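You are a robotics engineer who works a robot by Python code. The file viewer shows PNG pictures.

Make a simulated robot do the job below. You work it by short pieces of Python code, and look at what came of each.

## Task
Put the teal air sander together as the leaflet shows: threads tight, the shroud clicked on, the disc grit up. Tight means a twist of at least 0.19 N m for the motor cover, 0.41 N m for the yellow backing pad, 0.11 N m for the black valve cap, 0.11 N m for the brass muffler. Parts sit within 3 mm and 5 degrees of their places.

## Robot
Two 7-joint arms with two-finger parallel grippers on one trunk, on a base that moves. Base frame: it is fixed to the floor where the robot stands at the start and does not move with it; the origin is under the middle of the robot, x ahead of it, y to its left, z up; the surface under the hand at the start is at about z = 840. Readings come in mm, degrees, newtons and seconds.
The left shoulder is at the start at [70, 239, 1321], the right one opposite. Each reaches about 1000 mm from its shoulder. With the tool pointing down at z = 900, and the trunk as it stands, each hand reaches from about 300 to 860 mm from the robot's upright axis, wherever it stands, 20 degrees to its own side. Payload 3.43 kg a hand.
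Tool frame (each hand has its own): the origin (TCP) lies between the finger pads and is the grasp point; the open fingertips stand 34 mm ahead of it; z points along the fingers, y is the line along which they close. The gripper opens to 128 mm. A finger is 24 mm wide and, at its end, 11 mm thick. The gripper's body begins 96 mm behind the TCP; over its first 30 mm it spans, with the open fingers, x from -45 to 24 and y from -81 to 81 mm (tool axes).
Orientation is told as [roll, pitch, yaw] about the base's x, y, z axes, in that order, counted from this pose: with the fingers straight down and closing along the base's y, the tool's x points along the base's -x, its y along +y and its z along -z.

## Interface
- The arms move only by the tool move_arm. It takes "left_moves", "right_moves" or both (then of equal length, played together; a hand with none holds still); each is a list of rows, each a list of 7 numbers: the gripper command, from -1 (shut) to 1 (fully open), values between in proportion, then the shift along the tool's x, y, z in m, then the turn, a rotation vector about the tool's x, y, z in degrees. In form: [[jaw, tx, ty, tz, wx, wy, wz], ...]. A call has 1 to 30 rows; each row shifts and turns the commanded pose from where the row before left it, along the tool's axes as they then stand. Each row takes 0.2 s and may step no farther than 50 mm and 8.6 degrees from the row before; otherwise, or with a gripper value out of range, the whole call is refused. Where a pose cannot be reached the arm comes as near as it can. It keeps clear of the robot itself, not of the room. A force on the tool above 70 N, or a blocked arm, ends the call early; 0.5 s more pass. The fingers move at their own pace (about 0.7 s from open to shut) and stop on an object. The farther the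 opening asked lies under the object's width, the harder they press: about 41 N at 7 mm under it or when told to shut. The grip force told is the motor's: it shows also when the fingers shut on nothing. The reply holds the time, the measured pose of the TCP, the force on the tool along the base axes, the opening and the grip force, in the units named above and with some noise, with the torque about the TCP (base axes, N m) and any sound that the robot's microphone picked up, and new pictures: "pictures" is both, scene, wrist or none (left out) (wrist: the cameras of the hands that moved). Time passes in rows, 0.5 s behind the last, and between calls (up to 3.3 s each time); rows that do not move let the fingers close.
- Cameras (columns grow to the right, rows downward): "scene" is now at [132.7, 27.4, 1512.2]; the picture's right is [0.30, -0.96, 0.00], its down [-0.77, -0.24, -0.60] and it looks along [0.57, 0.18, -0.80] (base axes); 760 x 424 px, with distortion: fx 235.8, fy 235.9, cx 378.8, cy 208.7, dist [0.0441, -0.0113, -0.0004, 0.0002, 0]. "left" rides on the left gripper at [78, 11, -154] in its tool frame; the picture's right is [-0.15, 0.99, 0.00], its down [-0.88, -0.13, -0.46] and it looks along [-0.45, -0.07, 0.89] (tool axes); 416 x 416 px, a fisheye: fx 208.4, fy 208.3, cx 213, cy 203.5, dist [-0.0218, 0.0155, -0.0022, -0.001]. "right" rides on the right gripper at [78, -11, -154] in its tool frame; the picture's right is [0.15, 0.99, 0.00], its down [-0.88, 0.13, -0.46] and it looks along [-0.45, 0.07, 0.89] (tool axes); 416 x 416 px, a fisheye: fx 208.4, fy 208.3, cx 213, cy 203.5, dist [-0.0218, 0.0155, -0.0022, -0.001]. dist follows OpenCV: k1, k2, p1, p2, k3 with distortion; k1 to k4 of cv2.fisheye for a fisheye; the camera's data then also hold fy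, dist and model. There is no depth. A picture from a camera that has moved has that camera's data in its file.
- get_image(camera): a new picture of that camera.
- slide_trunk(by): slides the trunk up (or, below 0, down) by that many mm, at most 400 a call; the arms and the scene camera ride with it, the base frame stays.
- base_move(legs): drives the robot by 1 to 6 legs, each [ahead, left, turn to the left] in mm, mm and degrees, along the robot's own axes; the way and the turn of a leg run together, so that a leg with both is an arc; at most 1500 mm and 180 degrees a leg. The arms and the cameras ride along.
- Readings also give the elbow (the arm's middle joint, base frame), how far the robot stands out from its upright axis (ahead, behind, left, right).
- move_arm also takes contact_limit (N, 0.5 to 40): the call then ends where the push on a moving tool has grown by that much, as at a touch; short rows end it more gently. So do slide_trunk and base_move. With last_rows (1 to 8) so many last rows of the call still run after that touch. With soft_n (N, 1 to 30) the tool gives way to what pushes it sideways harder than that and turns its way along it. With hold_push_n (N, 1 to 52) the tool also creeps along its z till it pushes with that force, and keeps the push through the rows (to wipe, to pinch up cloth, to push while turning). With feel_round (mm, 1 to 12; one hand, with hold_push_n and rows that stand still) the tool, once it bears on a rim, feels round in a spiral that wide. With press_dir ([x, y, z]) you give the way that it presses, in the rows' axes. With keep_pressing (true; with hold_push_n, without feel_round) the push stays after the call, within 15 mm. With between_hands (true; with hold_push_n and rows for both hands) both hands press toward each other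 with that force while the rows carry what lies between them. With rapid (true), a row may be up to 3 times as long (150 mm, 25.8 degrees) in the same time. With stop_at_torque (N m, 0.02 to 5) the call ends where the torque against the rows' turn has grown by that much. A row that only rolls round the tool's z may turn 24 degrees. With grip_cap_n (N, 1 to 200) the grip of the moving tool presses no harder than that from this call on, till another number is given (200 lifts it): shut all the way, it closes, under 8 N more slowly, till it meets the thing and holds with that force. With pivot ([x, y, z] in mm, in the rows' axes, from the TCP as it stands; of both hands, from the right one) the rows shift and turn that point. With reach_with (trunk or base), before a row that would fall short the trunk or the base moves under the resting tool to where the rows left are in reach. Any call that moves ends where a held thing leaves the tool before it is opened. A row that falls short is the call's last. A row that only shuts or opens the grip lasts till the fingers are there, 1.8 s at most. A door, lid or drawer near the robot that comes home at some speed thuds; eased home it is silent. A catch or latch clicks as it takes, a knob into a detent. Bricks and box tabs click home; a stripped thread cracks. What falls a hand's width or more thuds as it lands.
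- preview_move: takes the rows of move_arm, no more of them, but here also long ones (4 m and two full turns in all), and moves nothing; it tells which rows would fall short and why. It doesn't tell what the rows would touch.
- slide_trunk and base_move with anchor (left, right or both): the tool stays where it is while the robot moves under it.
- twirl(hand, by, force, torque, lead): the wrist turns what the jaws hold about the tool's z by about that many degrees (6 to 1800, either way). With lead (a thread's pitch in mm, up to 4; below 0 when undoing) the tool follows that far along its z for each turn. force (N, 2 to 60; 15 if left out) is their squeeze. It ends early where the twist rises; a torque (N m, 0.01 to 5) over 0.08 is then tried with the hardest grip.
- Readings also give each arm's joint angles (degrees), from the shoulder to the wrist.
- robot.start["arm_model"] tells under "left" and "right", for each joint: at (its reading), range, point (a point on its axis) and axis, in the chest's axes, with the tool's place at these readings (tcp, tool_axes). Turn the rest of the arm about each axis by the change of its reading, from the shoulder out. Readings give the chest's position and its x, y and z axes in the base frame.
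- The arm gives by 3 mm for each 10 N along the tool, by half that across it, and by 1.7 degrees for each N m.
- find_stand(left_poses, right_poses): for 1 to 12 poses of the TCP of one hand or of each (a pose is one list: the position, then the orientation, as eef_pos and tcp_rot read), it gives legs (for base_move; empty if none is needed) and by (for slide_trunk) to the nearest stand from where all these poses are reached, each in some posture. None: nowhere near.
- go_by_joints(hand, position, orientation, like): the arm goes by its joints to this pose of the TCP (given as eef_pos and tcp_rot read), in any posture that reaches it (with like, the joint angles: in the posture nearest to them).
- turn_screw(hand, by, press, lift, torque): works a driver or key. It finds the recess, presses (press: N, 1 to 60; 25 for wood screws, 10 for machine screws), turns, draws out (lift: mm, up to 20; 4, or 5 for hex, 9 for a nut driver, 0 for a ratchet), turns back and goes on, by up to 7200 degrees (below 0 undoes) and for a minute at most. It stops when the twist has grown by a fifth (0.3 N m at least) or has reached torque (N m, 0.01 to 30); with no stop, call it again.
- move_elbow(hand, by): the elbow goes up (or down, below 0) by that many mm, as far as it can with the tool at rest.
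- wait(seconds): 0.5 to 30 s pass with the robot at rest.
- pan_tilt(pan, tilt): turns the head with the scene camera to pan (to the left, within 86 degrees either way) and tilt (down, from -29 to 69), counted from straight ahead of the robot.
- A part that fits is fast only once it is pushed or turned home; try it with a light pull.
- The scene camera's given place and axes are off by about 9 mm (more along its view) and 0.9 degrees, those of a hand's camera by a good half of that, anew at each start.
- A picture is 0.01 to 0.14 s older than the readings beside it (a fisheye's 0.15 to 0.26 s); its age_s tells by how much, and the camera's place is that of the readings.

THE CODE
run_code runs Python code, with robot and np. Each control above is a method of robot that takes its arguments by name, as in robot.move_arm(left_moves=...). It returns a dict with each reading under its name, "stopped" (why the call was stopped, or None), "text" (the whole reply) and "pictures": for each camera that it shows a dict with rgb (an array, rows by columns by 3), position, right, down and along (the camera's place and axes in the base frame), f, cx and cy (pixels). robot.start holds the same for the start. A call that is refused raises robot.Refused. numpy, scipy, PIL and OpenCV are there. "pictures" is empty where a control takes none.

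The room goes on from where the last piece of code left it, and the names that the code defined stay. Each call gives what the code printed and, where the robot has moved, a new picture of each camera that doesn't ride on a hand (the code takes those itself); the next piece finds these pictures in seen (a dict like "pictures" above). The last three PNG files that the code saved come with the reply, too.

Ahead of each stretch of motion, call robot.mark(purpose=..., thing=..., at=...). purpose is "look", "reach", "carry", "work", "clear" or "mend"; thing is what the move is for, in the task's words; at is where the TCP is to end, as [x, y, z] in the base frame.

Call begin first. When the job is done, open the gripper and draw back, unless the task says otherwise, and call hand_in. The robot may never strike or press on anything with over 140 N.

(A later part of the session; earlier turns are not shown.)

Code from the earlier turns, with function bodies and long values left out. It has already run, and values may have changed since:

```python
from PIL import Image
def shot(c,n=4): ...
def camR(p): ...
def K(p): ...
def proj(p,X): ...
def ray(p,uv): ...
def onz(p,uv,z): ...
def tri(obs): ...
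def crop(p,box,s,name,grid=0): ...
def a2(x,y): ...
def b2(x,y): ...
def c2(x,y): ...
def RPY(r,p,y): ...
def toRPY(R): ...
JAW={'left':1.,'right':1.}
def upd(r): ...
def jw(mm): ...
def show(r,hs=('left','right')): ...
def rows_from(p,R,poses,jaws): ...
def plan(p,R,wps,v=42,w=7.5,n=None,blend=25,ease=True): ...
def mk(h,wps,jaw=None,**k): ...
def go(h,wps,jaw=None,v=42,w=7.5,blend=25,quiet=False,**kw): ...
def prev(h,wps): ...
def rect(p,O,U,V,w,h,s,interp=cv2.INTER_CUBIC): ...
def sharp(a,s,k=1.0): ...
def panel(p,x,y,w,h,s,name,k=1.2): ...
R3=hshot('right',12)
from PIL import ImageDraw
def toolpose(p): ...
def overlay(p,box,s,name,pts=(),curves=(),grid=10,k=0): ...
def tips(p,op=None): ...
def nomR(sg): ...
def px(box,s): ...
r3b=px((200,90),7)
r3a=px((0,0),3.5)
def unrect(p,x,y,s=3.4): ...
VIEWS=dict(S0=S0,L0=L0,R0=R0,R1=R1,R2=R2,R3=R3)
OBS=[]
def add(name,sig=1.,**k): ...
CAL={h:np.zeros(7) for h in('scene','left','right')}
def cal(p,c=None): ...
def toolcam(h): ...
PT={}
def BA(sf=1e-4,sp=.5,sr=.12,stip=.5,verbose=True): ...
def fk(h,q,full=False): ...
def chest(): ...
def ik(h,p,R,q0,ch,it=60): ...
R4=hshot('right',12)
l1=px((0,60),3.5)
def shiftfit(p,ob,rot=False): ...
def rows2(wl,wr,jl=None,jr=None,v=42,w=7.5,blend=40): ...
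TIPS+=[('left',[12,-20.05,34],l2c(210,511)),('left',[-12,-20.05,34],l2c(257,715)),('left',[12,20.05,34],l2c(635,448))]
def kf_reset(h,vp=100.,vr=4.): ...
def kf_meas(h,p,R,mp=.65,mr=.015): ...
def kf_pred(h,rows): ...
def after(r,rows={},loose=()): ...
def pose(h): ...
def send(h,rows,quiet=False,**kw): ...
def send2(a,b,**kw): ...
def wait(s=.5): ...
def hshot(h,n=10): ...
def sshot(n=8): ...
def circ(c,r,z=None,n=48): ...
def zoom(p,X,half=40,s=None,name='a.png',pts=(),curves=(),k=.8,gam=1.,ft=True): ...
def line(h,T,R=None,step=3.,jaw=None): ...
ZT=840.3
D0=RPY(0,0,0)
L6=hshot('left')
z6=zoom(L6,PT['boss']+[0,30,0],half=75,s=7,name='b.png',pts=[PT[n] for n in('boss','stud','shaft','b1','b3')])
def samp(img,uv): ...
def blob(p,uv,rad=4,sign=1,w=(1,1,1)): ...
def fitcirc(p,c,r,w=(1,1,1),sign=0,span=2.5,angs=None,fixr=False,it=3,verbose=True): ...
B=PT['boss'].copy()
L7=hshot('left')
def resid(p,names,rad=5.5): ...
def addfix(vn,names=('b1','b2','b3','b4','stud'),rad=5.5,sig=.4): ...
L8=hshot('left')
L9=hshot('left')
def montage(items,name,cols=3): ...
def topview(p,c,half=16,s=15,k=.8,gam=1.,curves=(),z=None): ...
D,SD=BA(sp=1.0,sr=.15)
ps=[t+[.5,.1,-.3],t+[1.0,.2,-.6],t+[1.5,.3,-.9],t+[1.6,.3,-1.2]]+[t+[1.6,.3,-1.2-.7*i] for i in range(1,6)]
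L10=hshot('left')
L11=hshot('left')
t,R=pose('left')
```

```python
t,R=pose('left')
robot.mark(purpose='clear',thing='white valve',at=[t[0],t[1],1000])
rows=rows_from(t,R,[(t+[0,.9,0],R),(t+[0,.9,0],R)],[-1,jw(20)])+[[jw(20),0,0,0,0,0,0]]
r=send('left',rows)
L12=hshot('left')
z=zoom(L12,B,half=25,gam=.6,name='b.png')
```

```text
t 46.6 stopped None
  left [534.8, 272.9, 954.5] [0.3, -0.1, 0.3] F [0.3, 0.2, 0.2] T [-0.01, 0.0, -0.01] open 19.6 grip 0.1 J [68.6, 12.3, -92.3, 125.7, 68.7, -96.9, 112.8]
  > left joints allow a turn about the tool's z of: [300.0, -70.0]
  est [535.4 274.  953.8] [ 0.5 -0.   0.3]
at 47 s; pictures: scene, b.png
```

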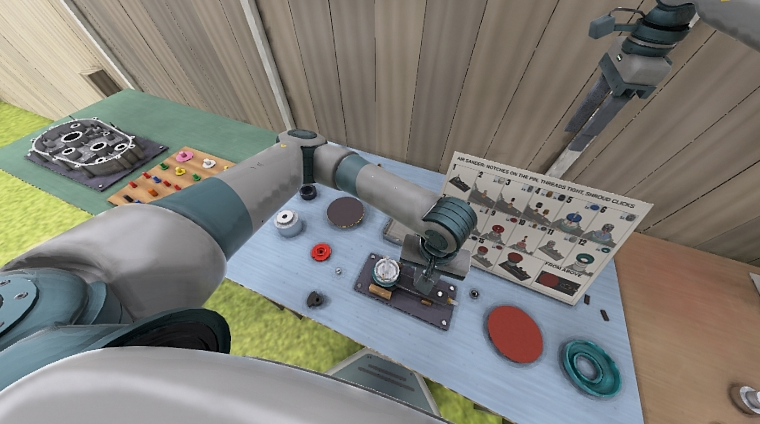

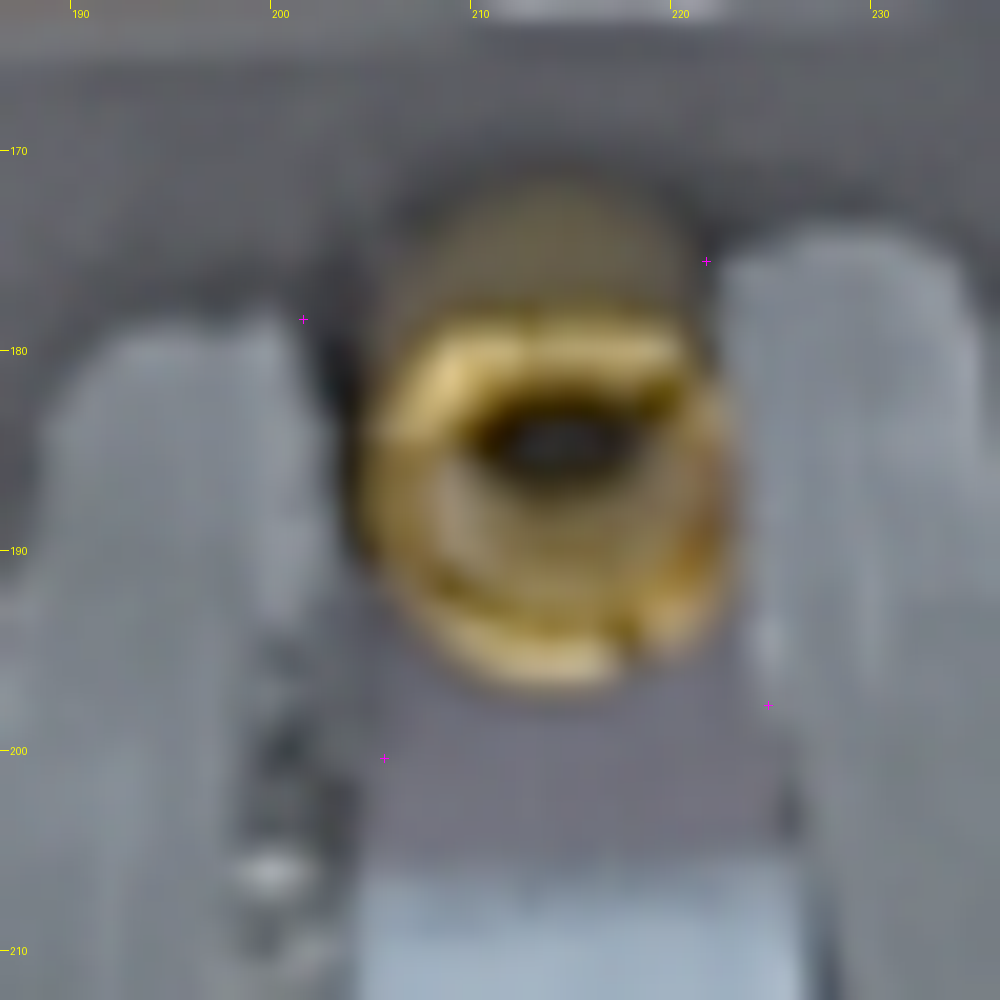

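```python
addfix('L12',('b1','b3','stud'),6); c,rr=fitcirc(L12,PT['boss'],9.7,w=(1,1,-1.5),sign=-1); add('boss',.3,L12=proj(cal(L12),c)[0]); print(toolpose(L12)[0])
f5=px((100,80),5)
add('spring',.7,L6=r3a(1181,351),L9=f5(1322,334),R3=r3b(1243,687),S2=px((280,140),8)(477,1047),L1=l1(311,297))
print(tri([(cal(VIEWS[o[1]]),o[2]) for o in OBS if o[0]=='spring']))
SP=tri([(cal(VIEWS[o[1]]),o[2]) for o in OBS if o[0]=='spring'])[0]
t,R=pose('left')
wps=[(t+[0,0,55],D0),((530,320,1048),D0),((528,420,1048),D0),((SP[0],SP[1],985),D0),((SP[0],SP[1],925),D0)]
prev('left',wps+[((SP[0],SP[1],885),D0)])
```

```text
circle [535.94 275.41 917.3 ] r 9.68 n 59 mad 0.19
[535.48060708 274.26033616 953.7656639 ]
(array([524.12507106, 508.28309954, 849.62747358]), [array([1. , 0.3]), array([-0.82, -1.2 ]), array([-1.1 ,  0.02]), array([-0.87, -0.27]), array([-0.57,  0.37])])
left hand would fall short: row 8 (row 8: joint 4 at its end (1 is at the shoulder); short by 40.0 mm and 0.0 degrees; another posture of the arm reaches the last pose; with reach_with the robot looks for a place from which the rows are in reach)
at 47 s; pictures: scene
```

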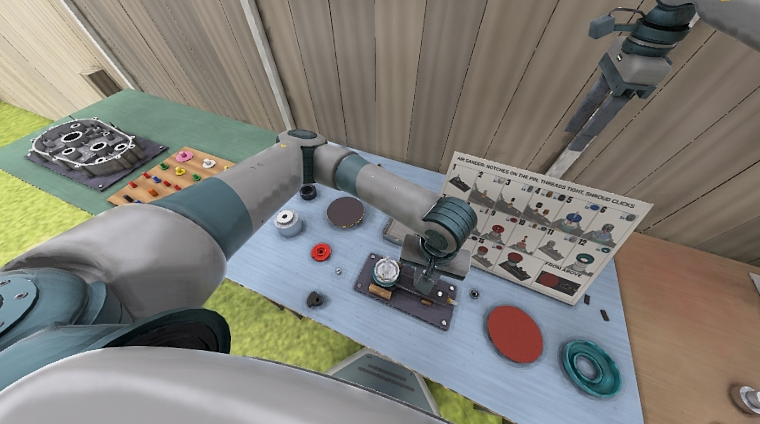

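```python
wp1=[(t+[0,0,30],D0),((600,305,990),D0),((618,358,990),D0)]
wp2=[((612,440,985),D0),((SP[0]+8,SP[1],945),D0),((SP[0],SP[1],920),D0)]
r=prev('left',wp1+wp2+[((SP[0],SP[1],882),D0)])
if 'every row' in r['text']:
    robot.mark(purpose='reach',thing='valve spring',at=[SP[0],SP[1],885])
    r=go('left',wp1,jaw=jw(30))
    L13=hshot('left',16)
    SH=PT['shaft'].copy()
    z13=zoom(L13,[SH[0],SH[1],925],half=48,name='a.png',pts=[SH])
    crop(L13,(0,0,416,300),3.5,'b.png',20)
```

```text
every row is in reach
t 48.2 stopped None
  left [617.4, 358.7, 990.9] [-0.4, -0.1, 0.2] F [-0.4, -0.4, 0.2] T [0.02, -0.06, 0.01] open 29.5 grip 0.1 J [73.2, 26.4, -86.4, 123.7, 74.9, -94.7, 96.3]
  > left joints allow a turn about the tool's z of: [270.0, -80.0]
  est [617.7 358.4 990.5] [-0.2 -0.   0.1]
at 48 s; pictures: scene, a.png, b.png
```

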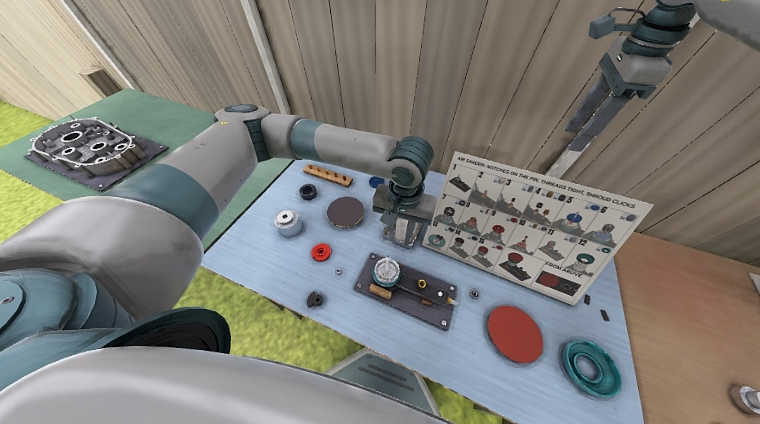

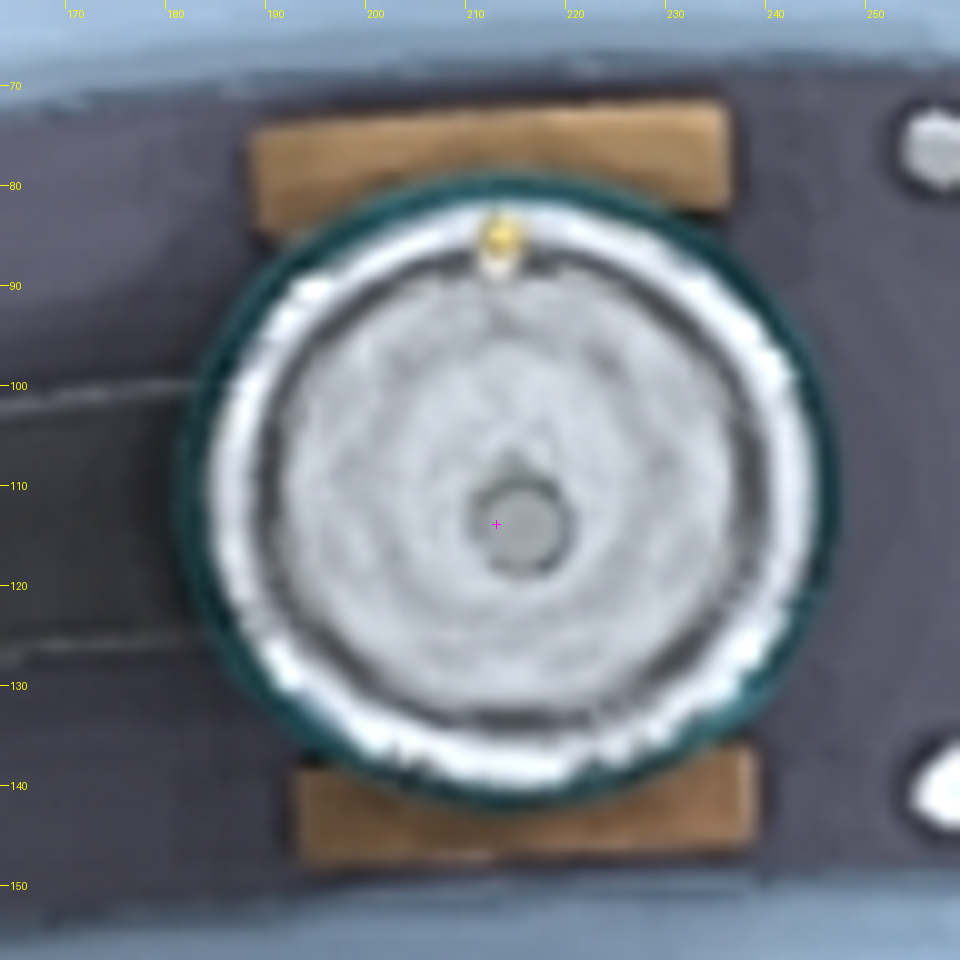

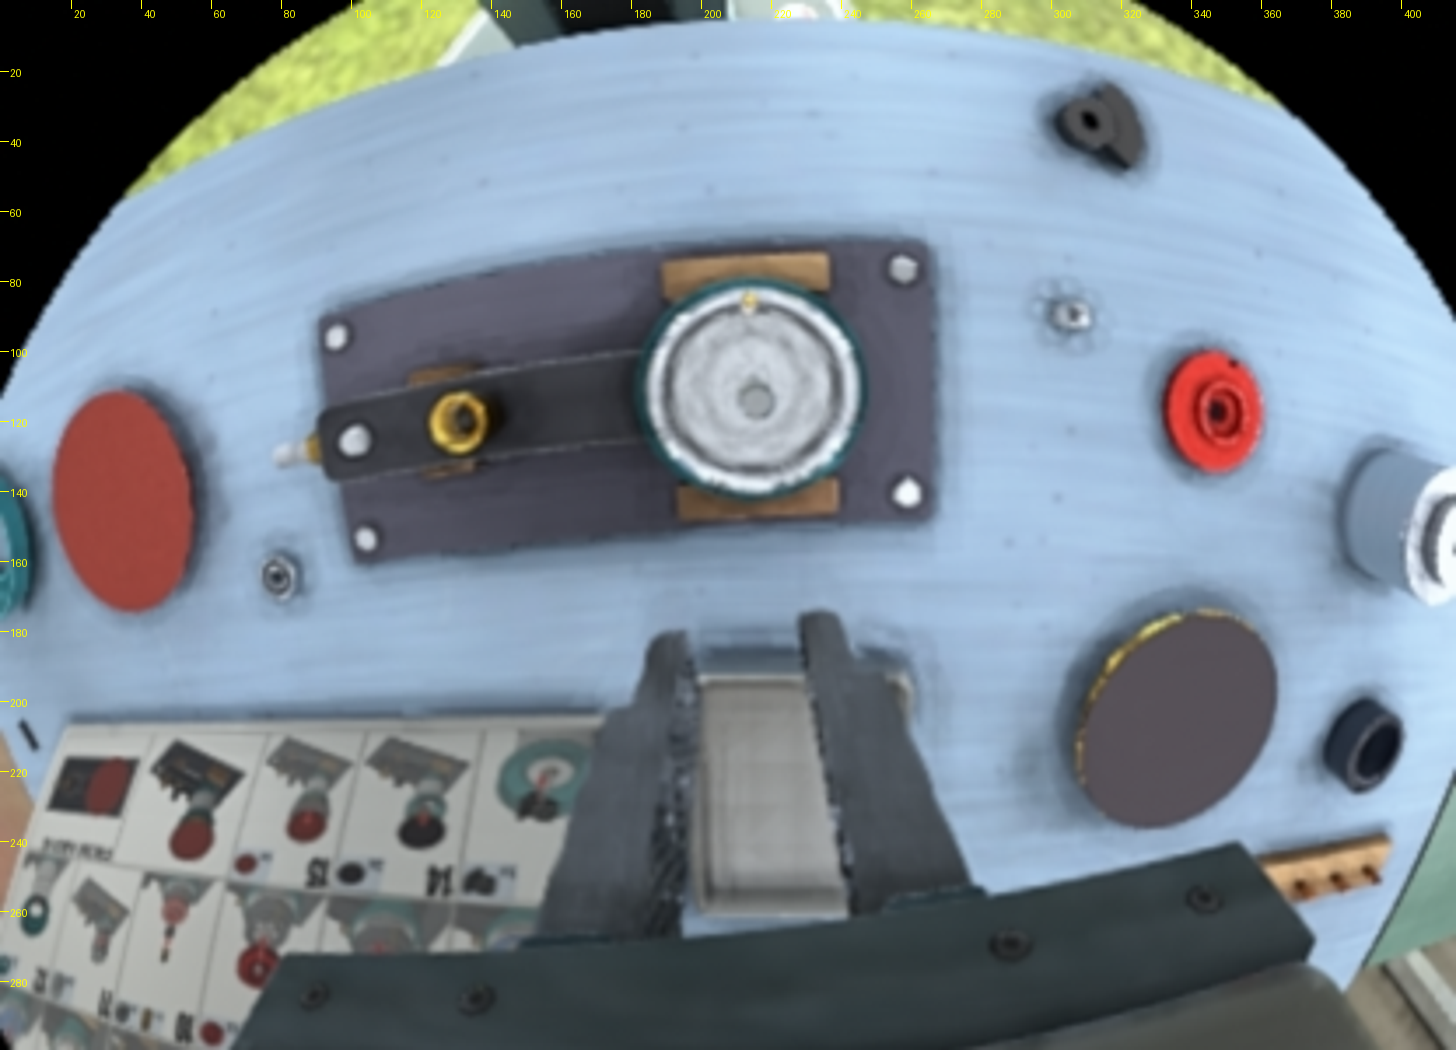

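```python
addfix('L13',rad=5.5)
add('shaft',.35,L13=z13(523,527),L9=f5(1189,708))
for n,uv in dict(bearing=(277,577),cw=(1090,121),red=(1218,412),disc=(121,502),spring=(1074,314),boss=(458,422)).items(): add(n,.6,L13=r3a(*uv))
add('pin',.5,L13=z13(501,236),L6=z6(975,377),R3=r3b(1098,741),L9=f5(1083,443),R4=r3a(1238,690))
r=go('left',wp2)
L14=hshot('left')
addfix('L14',('b2','b4'),6)
z14=zoom(L14,SP,half=30,name='a.png',pts=[SP])
crop(L14,(0,0,416,300),3.5,'b.png',20)
montage([topview(p,SH,half=12,s=20) for p in(L6,L7,L9,L12,L13,R4)],'c.png')
```

```text
t 50.1 stopped None
  left [524.3, 509.1, 919.7] [-0.3, 0.0, -0.1] F [0.2, 0.0, 0.0] T [-0.02, 0.0, -0.01] open 29.5 grip 0.0 J [62.4, 50.6, -92.6, 140.8, 60.0, -88.5, 90.9]
  > left joints allow a turn about the tool's z of: [280.0, -100.0]
  est [524.2 508.8 919.8] [-0.2  0.  -0.1]
skip b4
at 50 s; pictures: scene, a.png, b.png, c.png
```

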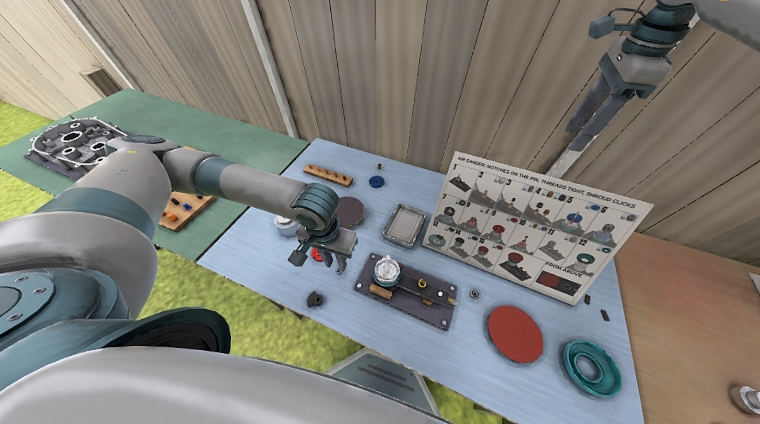

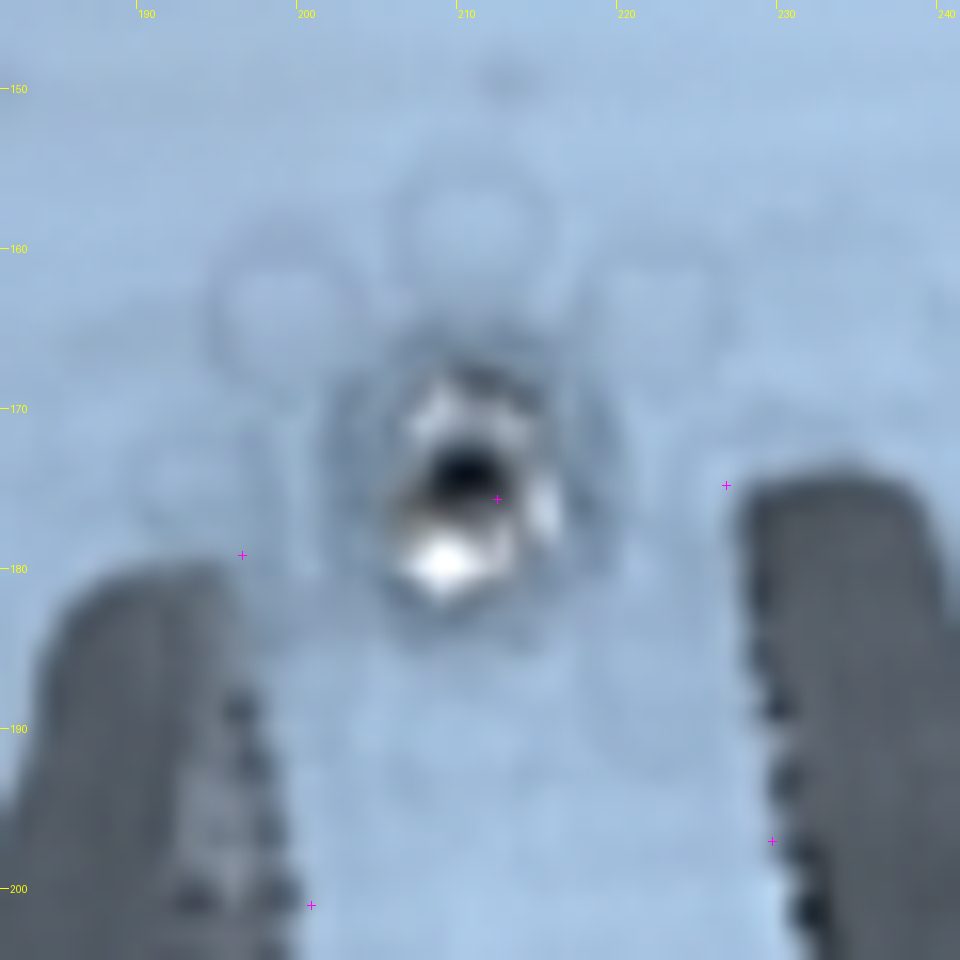

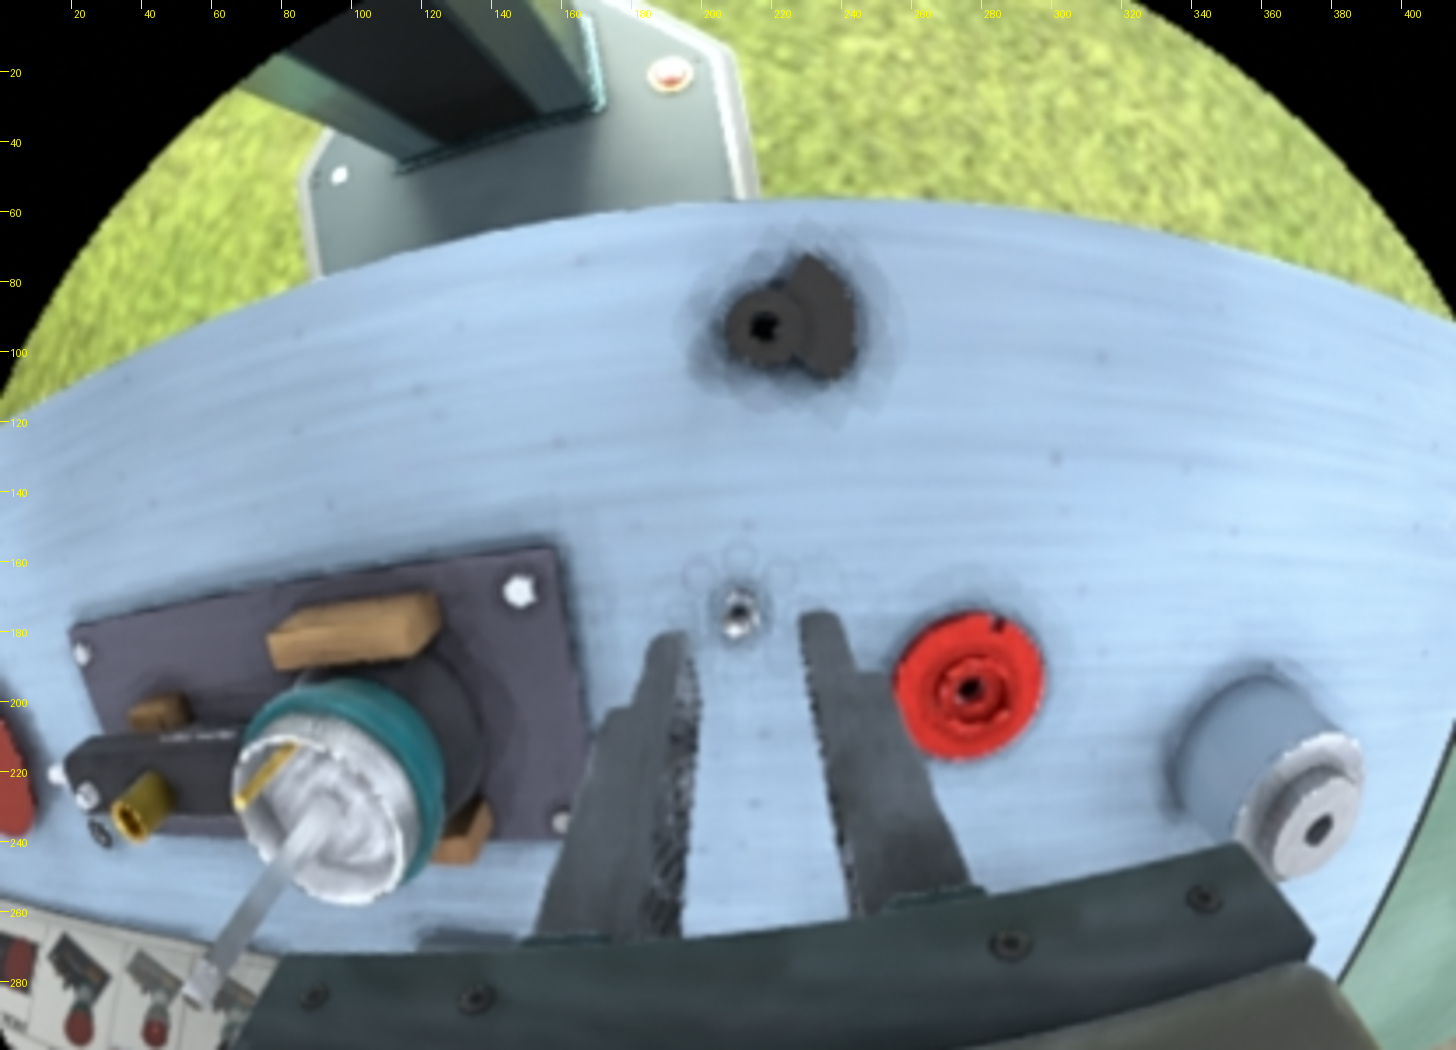

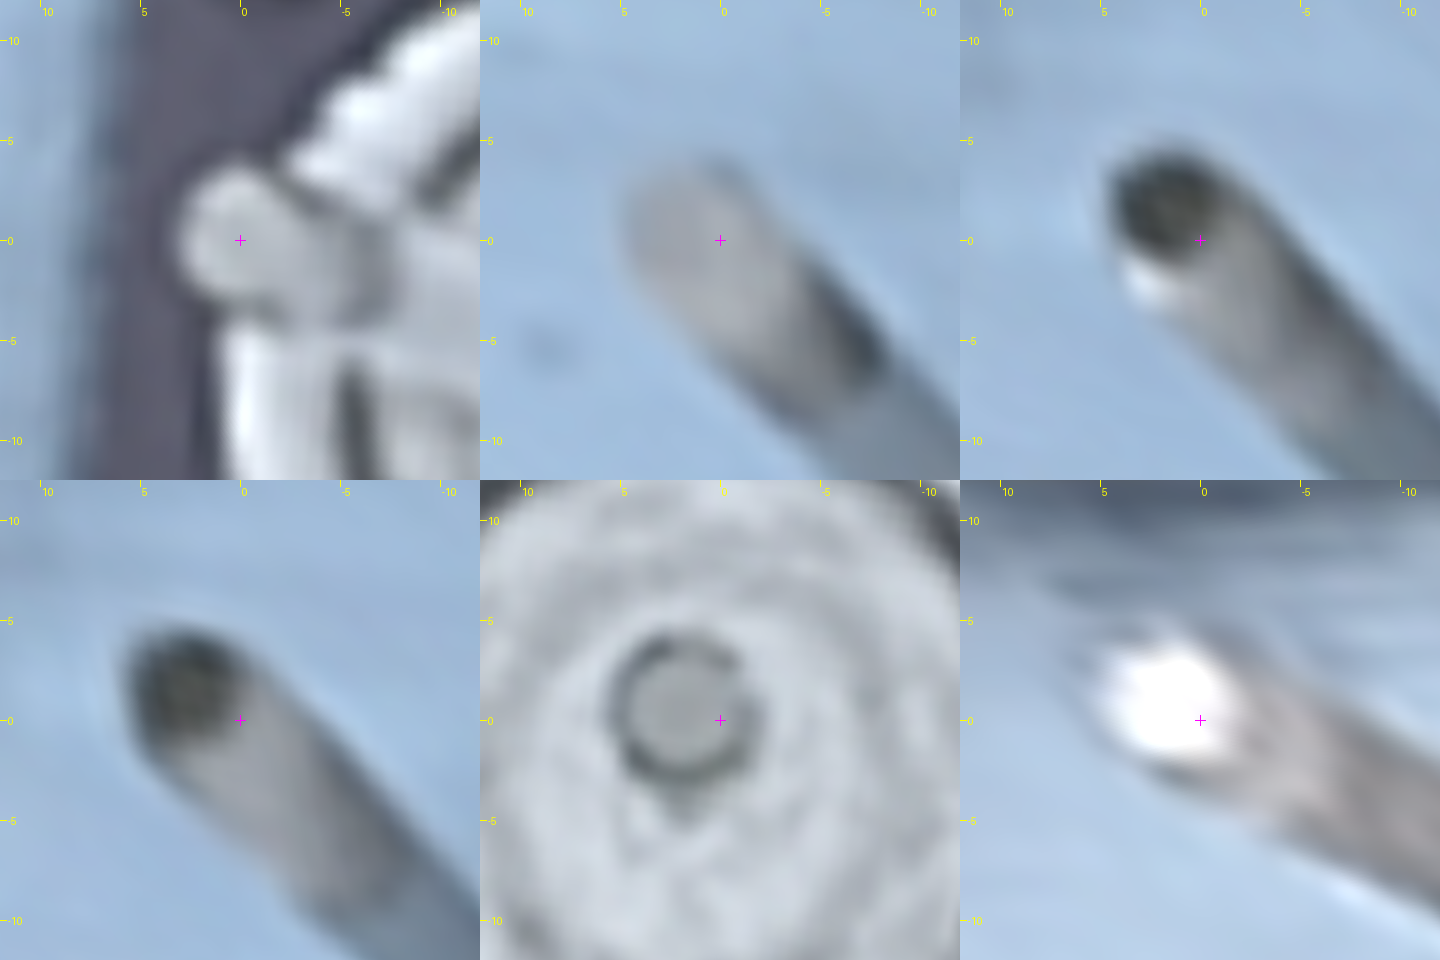

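```python
def tv(p,c,half,s,x,y):
    """pixel in the picture for the spot (x,y) of a topview tile"""
    return proj(cal(p),np.array(c,float)+[half-y/s,half-x/s,0])[0]
for vn,(x,y) in dict(L6=(240,235),L7=(200,222),L9=(205,207),L12=(185,210),L13=(202,227),R4=(210,225)).items():
    add('shaft',.35,**{vn:tv(globals()[vn],SH,12,20,x,y)})
for n,uv in dict(cw=(765,328),red=(970,688),cover=(1319,830),pin=(240,803),boss=(133,822),shaft=(197,992),b1=(82,653),stud=(86,795)).items(): add(n,.6,L14=r3a(*uv))
add('spring',.6,L14=z14(475,525))
TIPS[:]=[t_ for t_ in TIPS if not(t_[0]=='left' and t_[1][1]==-64.1)]
D,SD=BA(sp=1.0,sr=.15)
for n in('boss','stud','shaft','pin','spring','red','cw','cover'): print(n,PT[n].round(1),SD[n].round(1))
for v in D:
    if v[0]=='L': print(v,(camR(VIEWS[v])@D[v][:3]).round(2),D[v][3:].round(2))
def dcal(vn):
    p=VIEWS[vn]; c=CAL[p['hand']].copy(); c[:6]+=D[vn]; return cal(p,c)
SP=PT['spring'].copy()
def tile(p,X,half=12,s=20,curves=(),k=.8,gam=1.):
    q=cal(p) if 'calibrated' not in p else p; q=dict(q); u,v=proj(q,X)[0]; box=(int(u)-half,int(v)-half,int(u)+half,int(v)+half)
    if gam!=1: q['rgb']=((q['rgb']/255.)**gam*255).astype(np.uint8)
    return overlay(q,box,s,'/tmp/t.png',[],curves,10,k)
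def dv(vn): q=dcal(vn); q['calibrated']=1; return q
montage([tile(dv(v),SP,curves=[circ(SP,5.5,ZT),circ(SP,5.5,ZT+17)]) for v in('L14','L13','L12','L9','R3','R4')],'a.png')
```

```text
cost 114.43225848350762 596 234
scene [ 2.57  -0.354  4.271  0.229  0.209 -0.624 -0.   ] [2.67 2.89 1.79 0.23 0.21 0.16 0.  ]
left [-1.478 -1.537 -2.641 -0.303  0.27   0.282 -0.   ] [0.57 0.65 0.83 0.16 0.13 0.11 0.  ]
right [ 2.805 -3.447 17.436 -0.429  0.194 -0.008 -0.   ] [0.56 0.59 0.67 0.16 0.13 0.1  0.  ]
('shaft', 'R0', array([0.7, 1.1]))
('cw', 'R0', array([-1.2, -0.2]))
('valve', 'R2', array([-0.1,  1.2]))
('b3', 'L8', array([-0.1, -2.2]))
('b1', 'L13', array([2. , 0.3]))
('b3', 'L13', array([ 2.6, -1. ]))
('shaft', 'L14', array([-0.3,  2.3]))
('tip', 'right', [-12, -64.1, 34], array([ 0.5, -0.3]))
('tip', 'right', [12, 64.1, 34], array([-0.9, -0.5]))
('tip', 'right', [-12, 64.1, 34], array([-0.6,  0.7]))
('tip', 'left', [12, 64.1, 34], array([-0.6, -0.3]))
('tip', 'left', [12, -20.05, 34], array([ 1.3, -0.8]))
('tip', 'left', [-12, -20.05, 34], array([1.1, 0.5]))
boss [536.1 274.  917.8] [0.6 0.5 1. ]
stud [531.3 224.  900.2] [0.6 0.5 1.1]
shaft [544.7 369.4 992.8] [0.6 0.5 0.9]
pin [518.2 371.2 943.8] [0.6 0.6 1. ]
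spring [524.6 506.1 853.3] [0.9 0.9 1.6]
red [566. 584. 846.] [0.9 1.1 1.5]
cw [433.3 527.5 850. ] [0.8 0.9 1.5]
cover [618.6 720.7 903.6] [1.4 1.4 1.8]
L0 [-0.16  0.4  -0.08] [0.04 0.13 0.02]
L1 [ 0.09 -0.24  0.15] [-0.02 -0.09  0.01]
L2 [-0.4  -0.5  -0.33] [ 0.04 -0.06  0.  ]
L6 [0.5  0.82 0.58] [-0.06  0.17  0.05]
L3 [ 0.59 -0.16  0.25] [-0.05 -0.01 -0.  ]
L4 [-0.35 -0.07 -0.15] [ 0.03 -0.01 -0.  ]
L7 [ 0.08 -0.3  -0.01] [-0.1  -0.04  0.02]
L8 [-0.26 -0.78  0.54] [ 0.09 -0.02  0.12]
L9 [-0.12 -0.08  0.05] [-0.   -0.05 -0.03]
L12 [-0.02 -0.6  -0.02] [-0.05 -0.14 -0.05]
L13 [ 0.16 -0.77 -0.64] [ 0.01  0.06 -0.1 ]
L14 [0.45 0.23 1.59] [-0.05 -0.03 -0.02]
at 50 s; pictures: t.png, a.png
```

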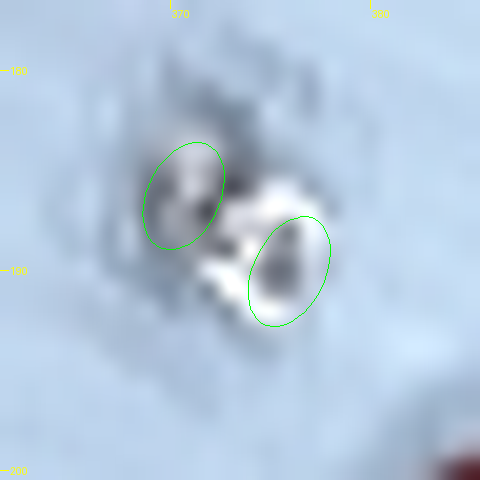

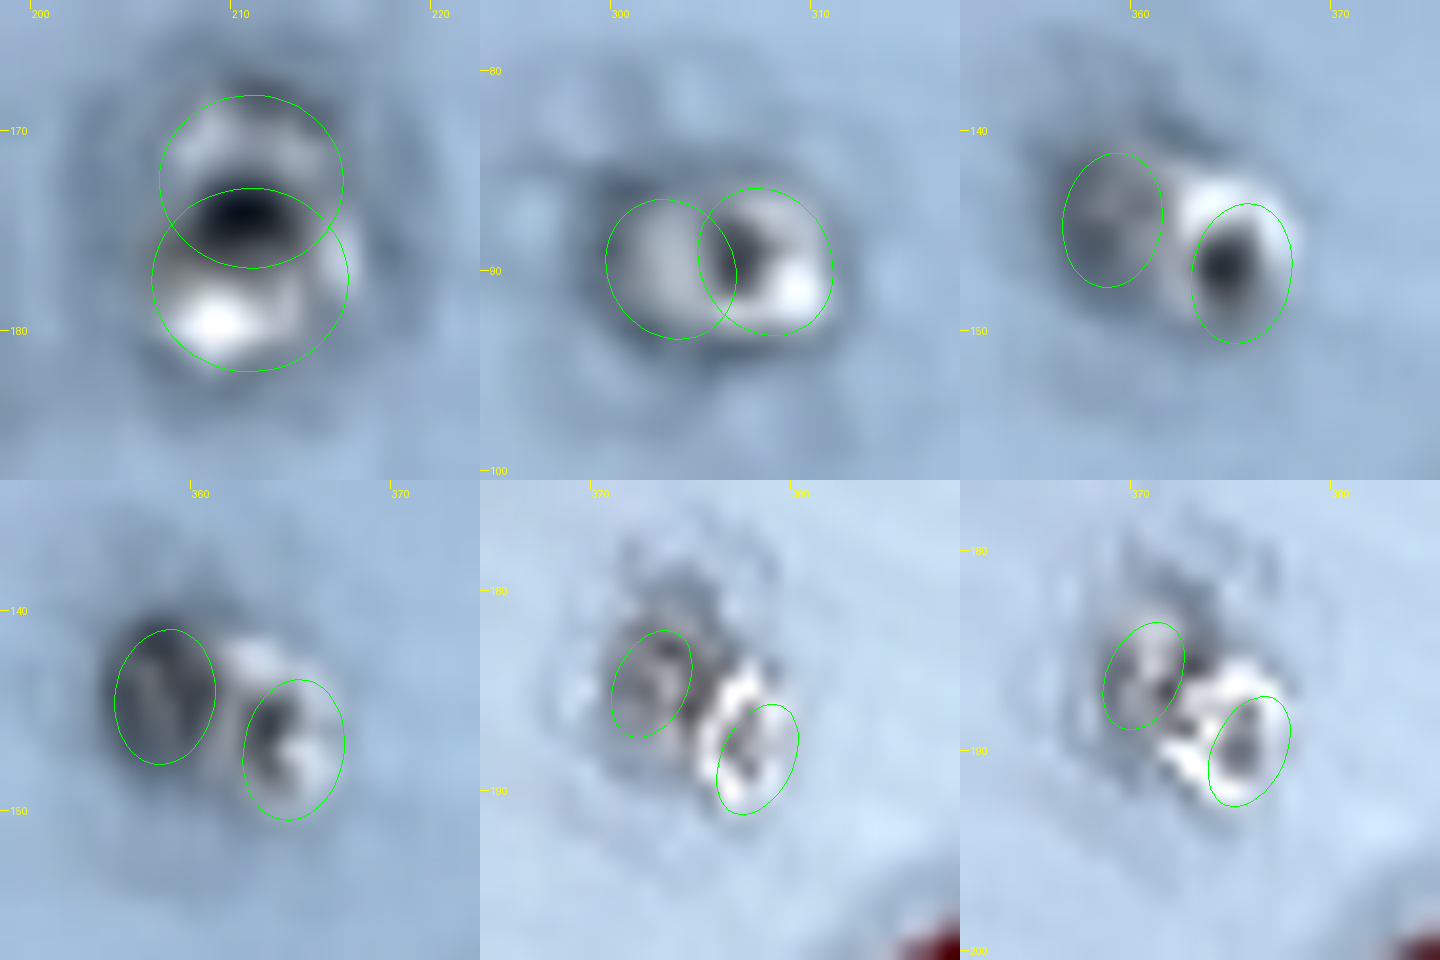

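```python
g=.7
TIPS[:]=[(h,[P_[0],P_[1]+np.sign(P_[1])*g,P_[2]],uv) for h,P_,uv in TIPS]
for k in range(2):
    TIPS+=[('left',[12,-14.75-g,34],z14(228,567)),('left',[12,14.75+g,34],z14(742,490)),('left',[-12,-14.75-g,34],z14(298,897))]
OBS[:]=[o for o in OBS if (o[0],o[1]) not in(('b3','L8'),('b1','L13'),('b3','L13'),('shaft','L14'))]
add('b1',.5,L13=r3a(336,337)); add('b3',.5,L13=r3a(366,539))
D,SD=BA(sp=1.0,sr=.15,stip=.4)
for n in('boss','stud','shaft','pin','spring'): print(n,PT[n].round(1),SD[n].round(1))
S_=onz(cal(L14),z14(473,492),ZT+8.5); print(S_,pose('left')[0])
r=go('left',[((S_[0],S_[1],ZT+34+9.5),D0)],v=18)
L15=hshot('left'); t,R=pose('left'); print(t)
z=zoom(L15,S_,half=25,curves=[circ(t,5.7,ZT),circ(t,5.7,ZT+17)])
```

```text
cost 72.66522616156999 604 234
scene [ 2.404 -0.404  3.12   0.221  0.192 -0.58  -0.   ] [2.64 2.89 1.74 0.23 0.21 0.16 0.  ]
left [-1.264 -1.742 -3.581 -0.322  0.305  0.318 -0.   ] [0.48 0.61 0.64 0.16 0.12 0.1  0.  ]
right [ 2.703 -3.343 16.426 -0.418  0.206  0.022  0.   ] [0.51 0.57 0.52 0.16 0.12 0.1  0.  ]
('shaft', 'R0', array([0.8, 1.1]))
('cw', 'R0', array([-1.2, -0.1]))
('valve', 'R2', array([-0.1,  1.2]))
('red', 'L14', array([0.3, 1. ]))
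('tip', 'right', [12, np.float64(64.8), 34], array([-0.5, -0.4]))
('tip', 'right', [-12, np.float64(64.8), 34], array([-0.2,  0.6]))
('tip', 'left', [12, np.float64(64.8), 34], array([-0.5, -0.1]))
('tip', 'left', [-12, np.float64(-20.75), 34], array([0.1, 0.8]))
('tip', 'left', [12, -15.45, 34], array([ 0.4, -0.5]))
('tip', 'left', [12, -15.45, 34], array([ 0.4, -0.5]))
boss [535.6 274.4 918.1] [0.5 0.4 0.9]
stud [530.8 224.4 900.6] [0.5 0.5 1. ]
shaft [544.1 369.6 993.9] [0.5 0.5 0.8]
pin [517.6 371.7 944.2] [0.5 0.5 0.9]
spring [524.  506.5 854.1] [0.8 0.9 1.5]
[523.4939153 506.4838909 848.8      ] [524.60930029 509.07621224 919.27106485]
t 51.8 stopped None
  left [523.3, 506.7, 885.4] [-0.3, 0.0, -0.1] F [0.7, -0.6, 0.1] T [0.04, 0.03, 0.01] open 29.5 grip 0.0 J [59.6, 49.7, -95.4, 137.8, 55.2, -85.8, 90.2]
  > left joints allow a turn about the tool's z of: [290.0, -90.0]
  est [523.4 506.6 884.3] [-0.1  0.  -0. ]
[523.56535488 506.41283654 884.18852203]
at 52 s; pictures: scene, a.png
```

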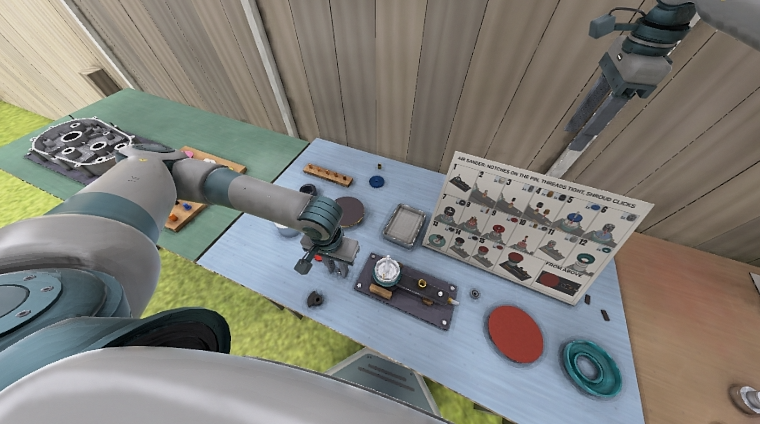

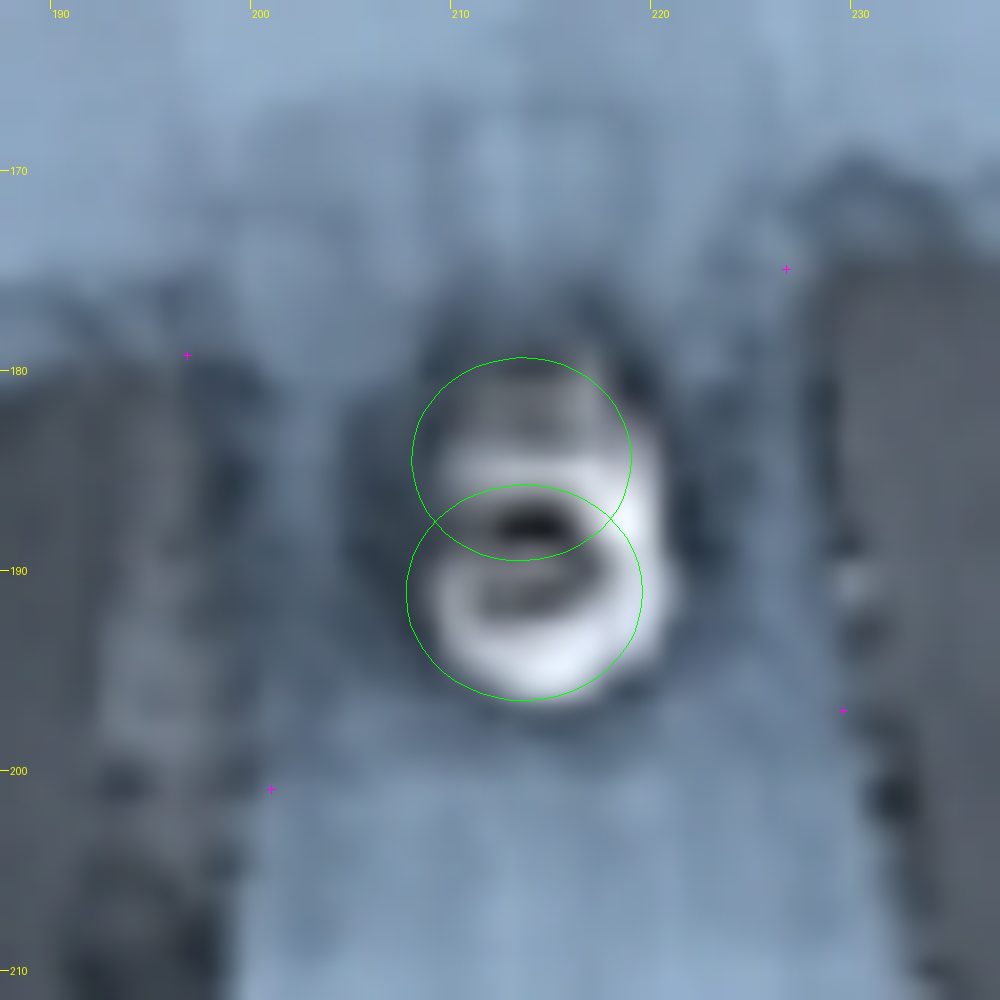

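```python
t,R=pose('left')
rows=rows_from(t,R,[(t+[0,1,-.5],D0)],[JAW['left']])+[[-1,0,0,0,0,0,0]]
r=send('left',rows,grip_cap_n=10)
L16=hshot('left'); t,R=pose('left'); SPb=t[2]-ZT; print('spring bottom at tool z',SPb)
z=zoom(L16,S_,half=25,curves=[circ(t,5.7,ZT),circ(t,5.7,ZT+17)],gam=.7)
if 8<r['left_opening']<13:
    B=PT['boss'].copy()
    robot.mark(purpose='carry',thing='valve spring',at=[B[0],B[1],955])
    r=go('left',[(t+[3,0,50],D0),((612,440,990),D0),((612,320,995),D0),((B[0],B[1],995),D0)],blend=45)
    L17=hshot('left'); t,R=pose('left')
    c,rr=fitcirc(L17,B,9.7,w=(1,1,-1.5),sign=-1,angs=range(105,256,5),fixr=True); print(t,c-t)
    z=zoom(L17,B,half=25,curves=[circ(c,9.7),circ(t+R@[0,0,SPb],5.7),circ(t+R@[0,0,SPb-17],5.7)],gam=.7,name='b.png')
```

```text
t 53.6 stopped None
  left [522.9, 506.4, 884.6] [0.2, 0.1, -0.1] F [0.3, -0.3, -0.3] T [-0.03, 0.0, 0.0] open 10.8 grip 13.0 J [59.6, 49.3, -95.5, 137.5, 55.4, -86.2, 90.3]
  > left joints allow a turn about the tool's z of: [290.0, -90.0]
  est [523.4 507.2 883.9] [ 0.  0. -0.]
spring bottom at tool z 43.25194752170694
t 57.1 stopped None
  left [536.8, 274.5, 995.6] [0.1, -0.3, 0.0] F [-0.2, -0.3, 0.3] T [-0.01, -0.02, -0.02] open 10.8 grip 13.2 J [71.7, 11.9, -88.4, 127.9, 73.9, -99.3, 114.3]
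  > left joints allow a turn about the tool's z of: [290.0, -60.0]
  est [536.5 274.5 995.5] [ 0.1 -0.2  0. ]
circle [535.22 275.27 918.14] r 9.7 n 31 mad 0.2
[536.53628217 275.05162114 994.78329882] [ -1.31931933   0.21826659 -76.64569732]
at 57 s; pictures: scene, a.png, b.png
```

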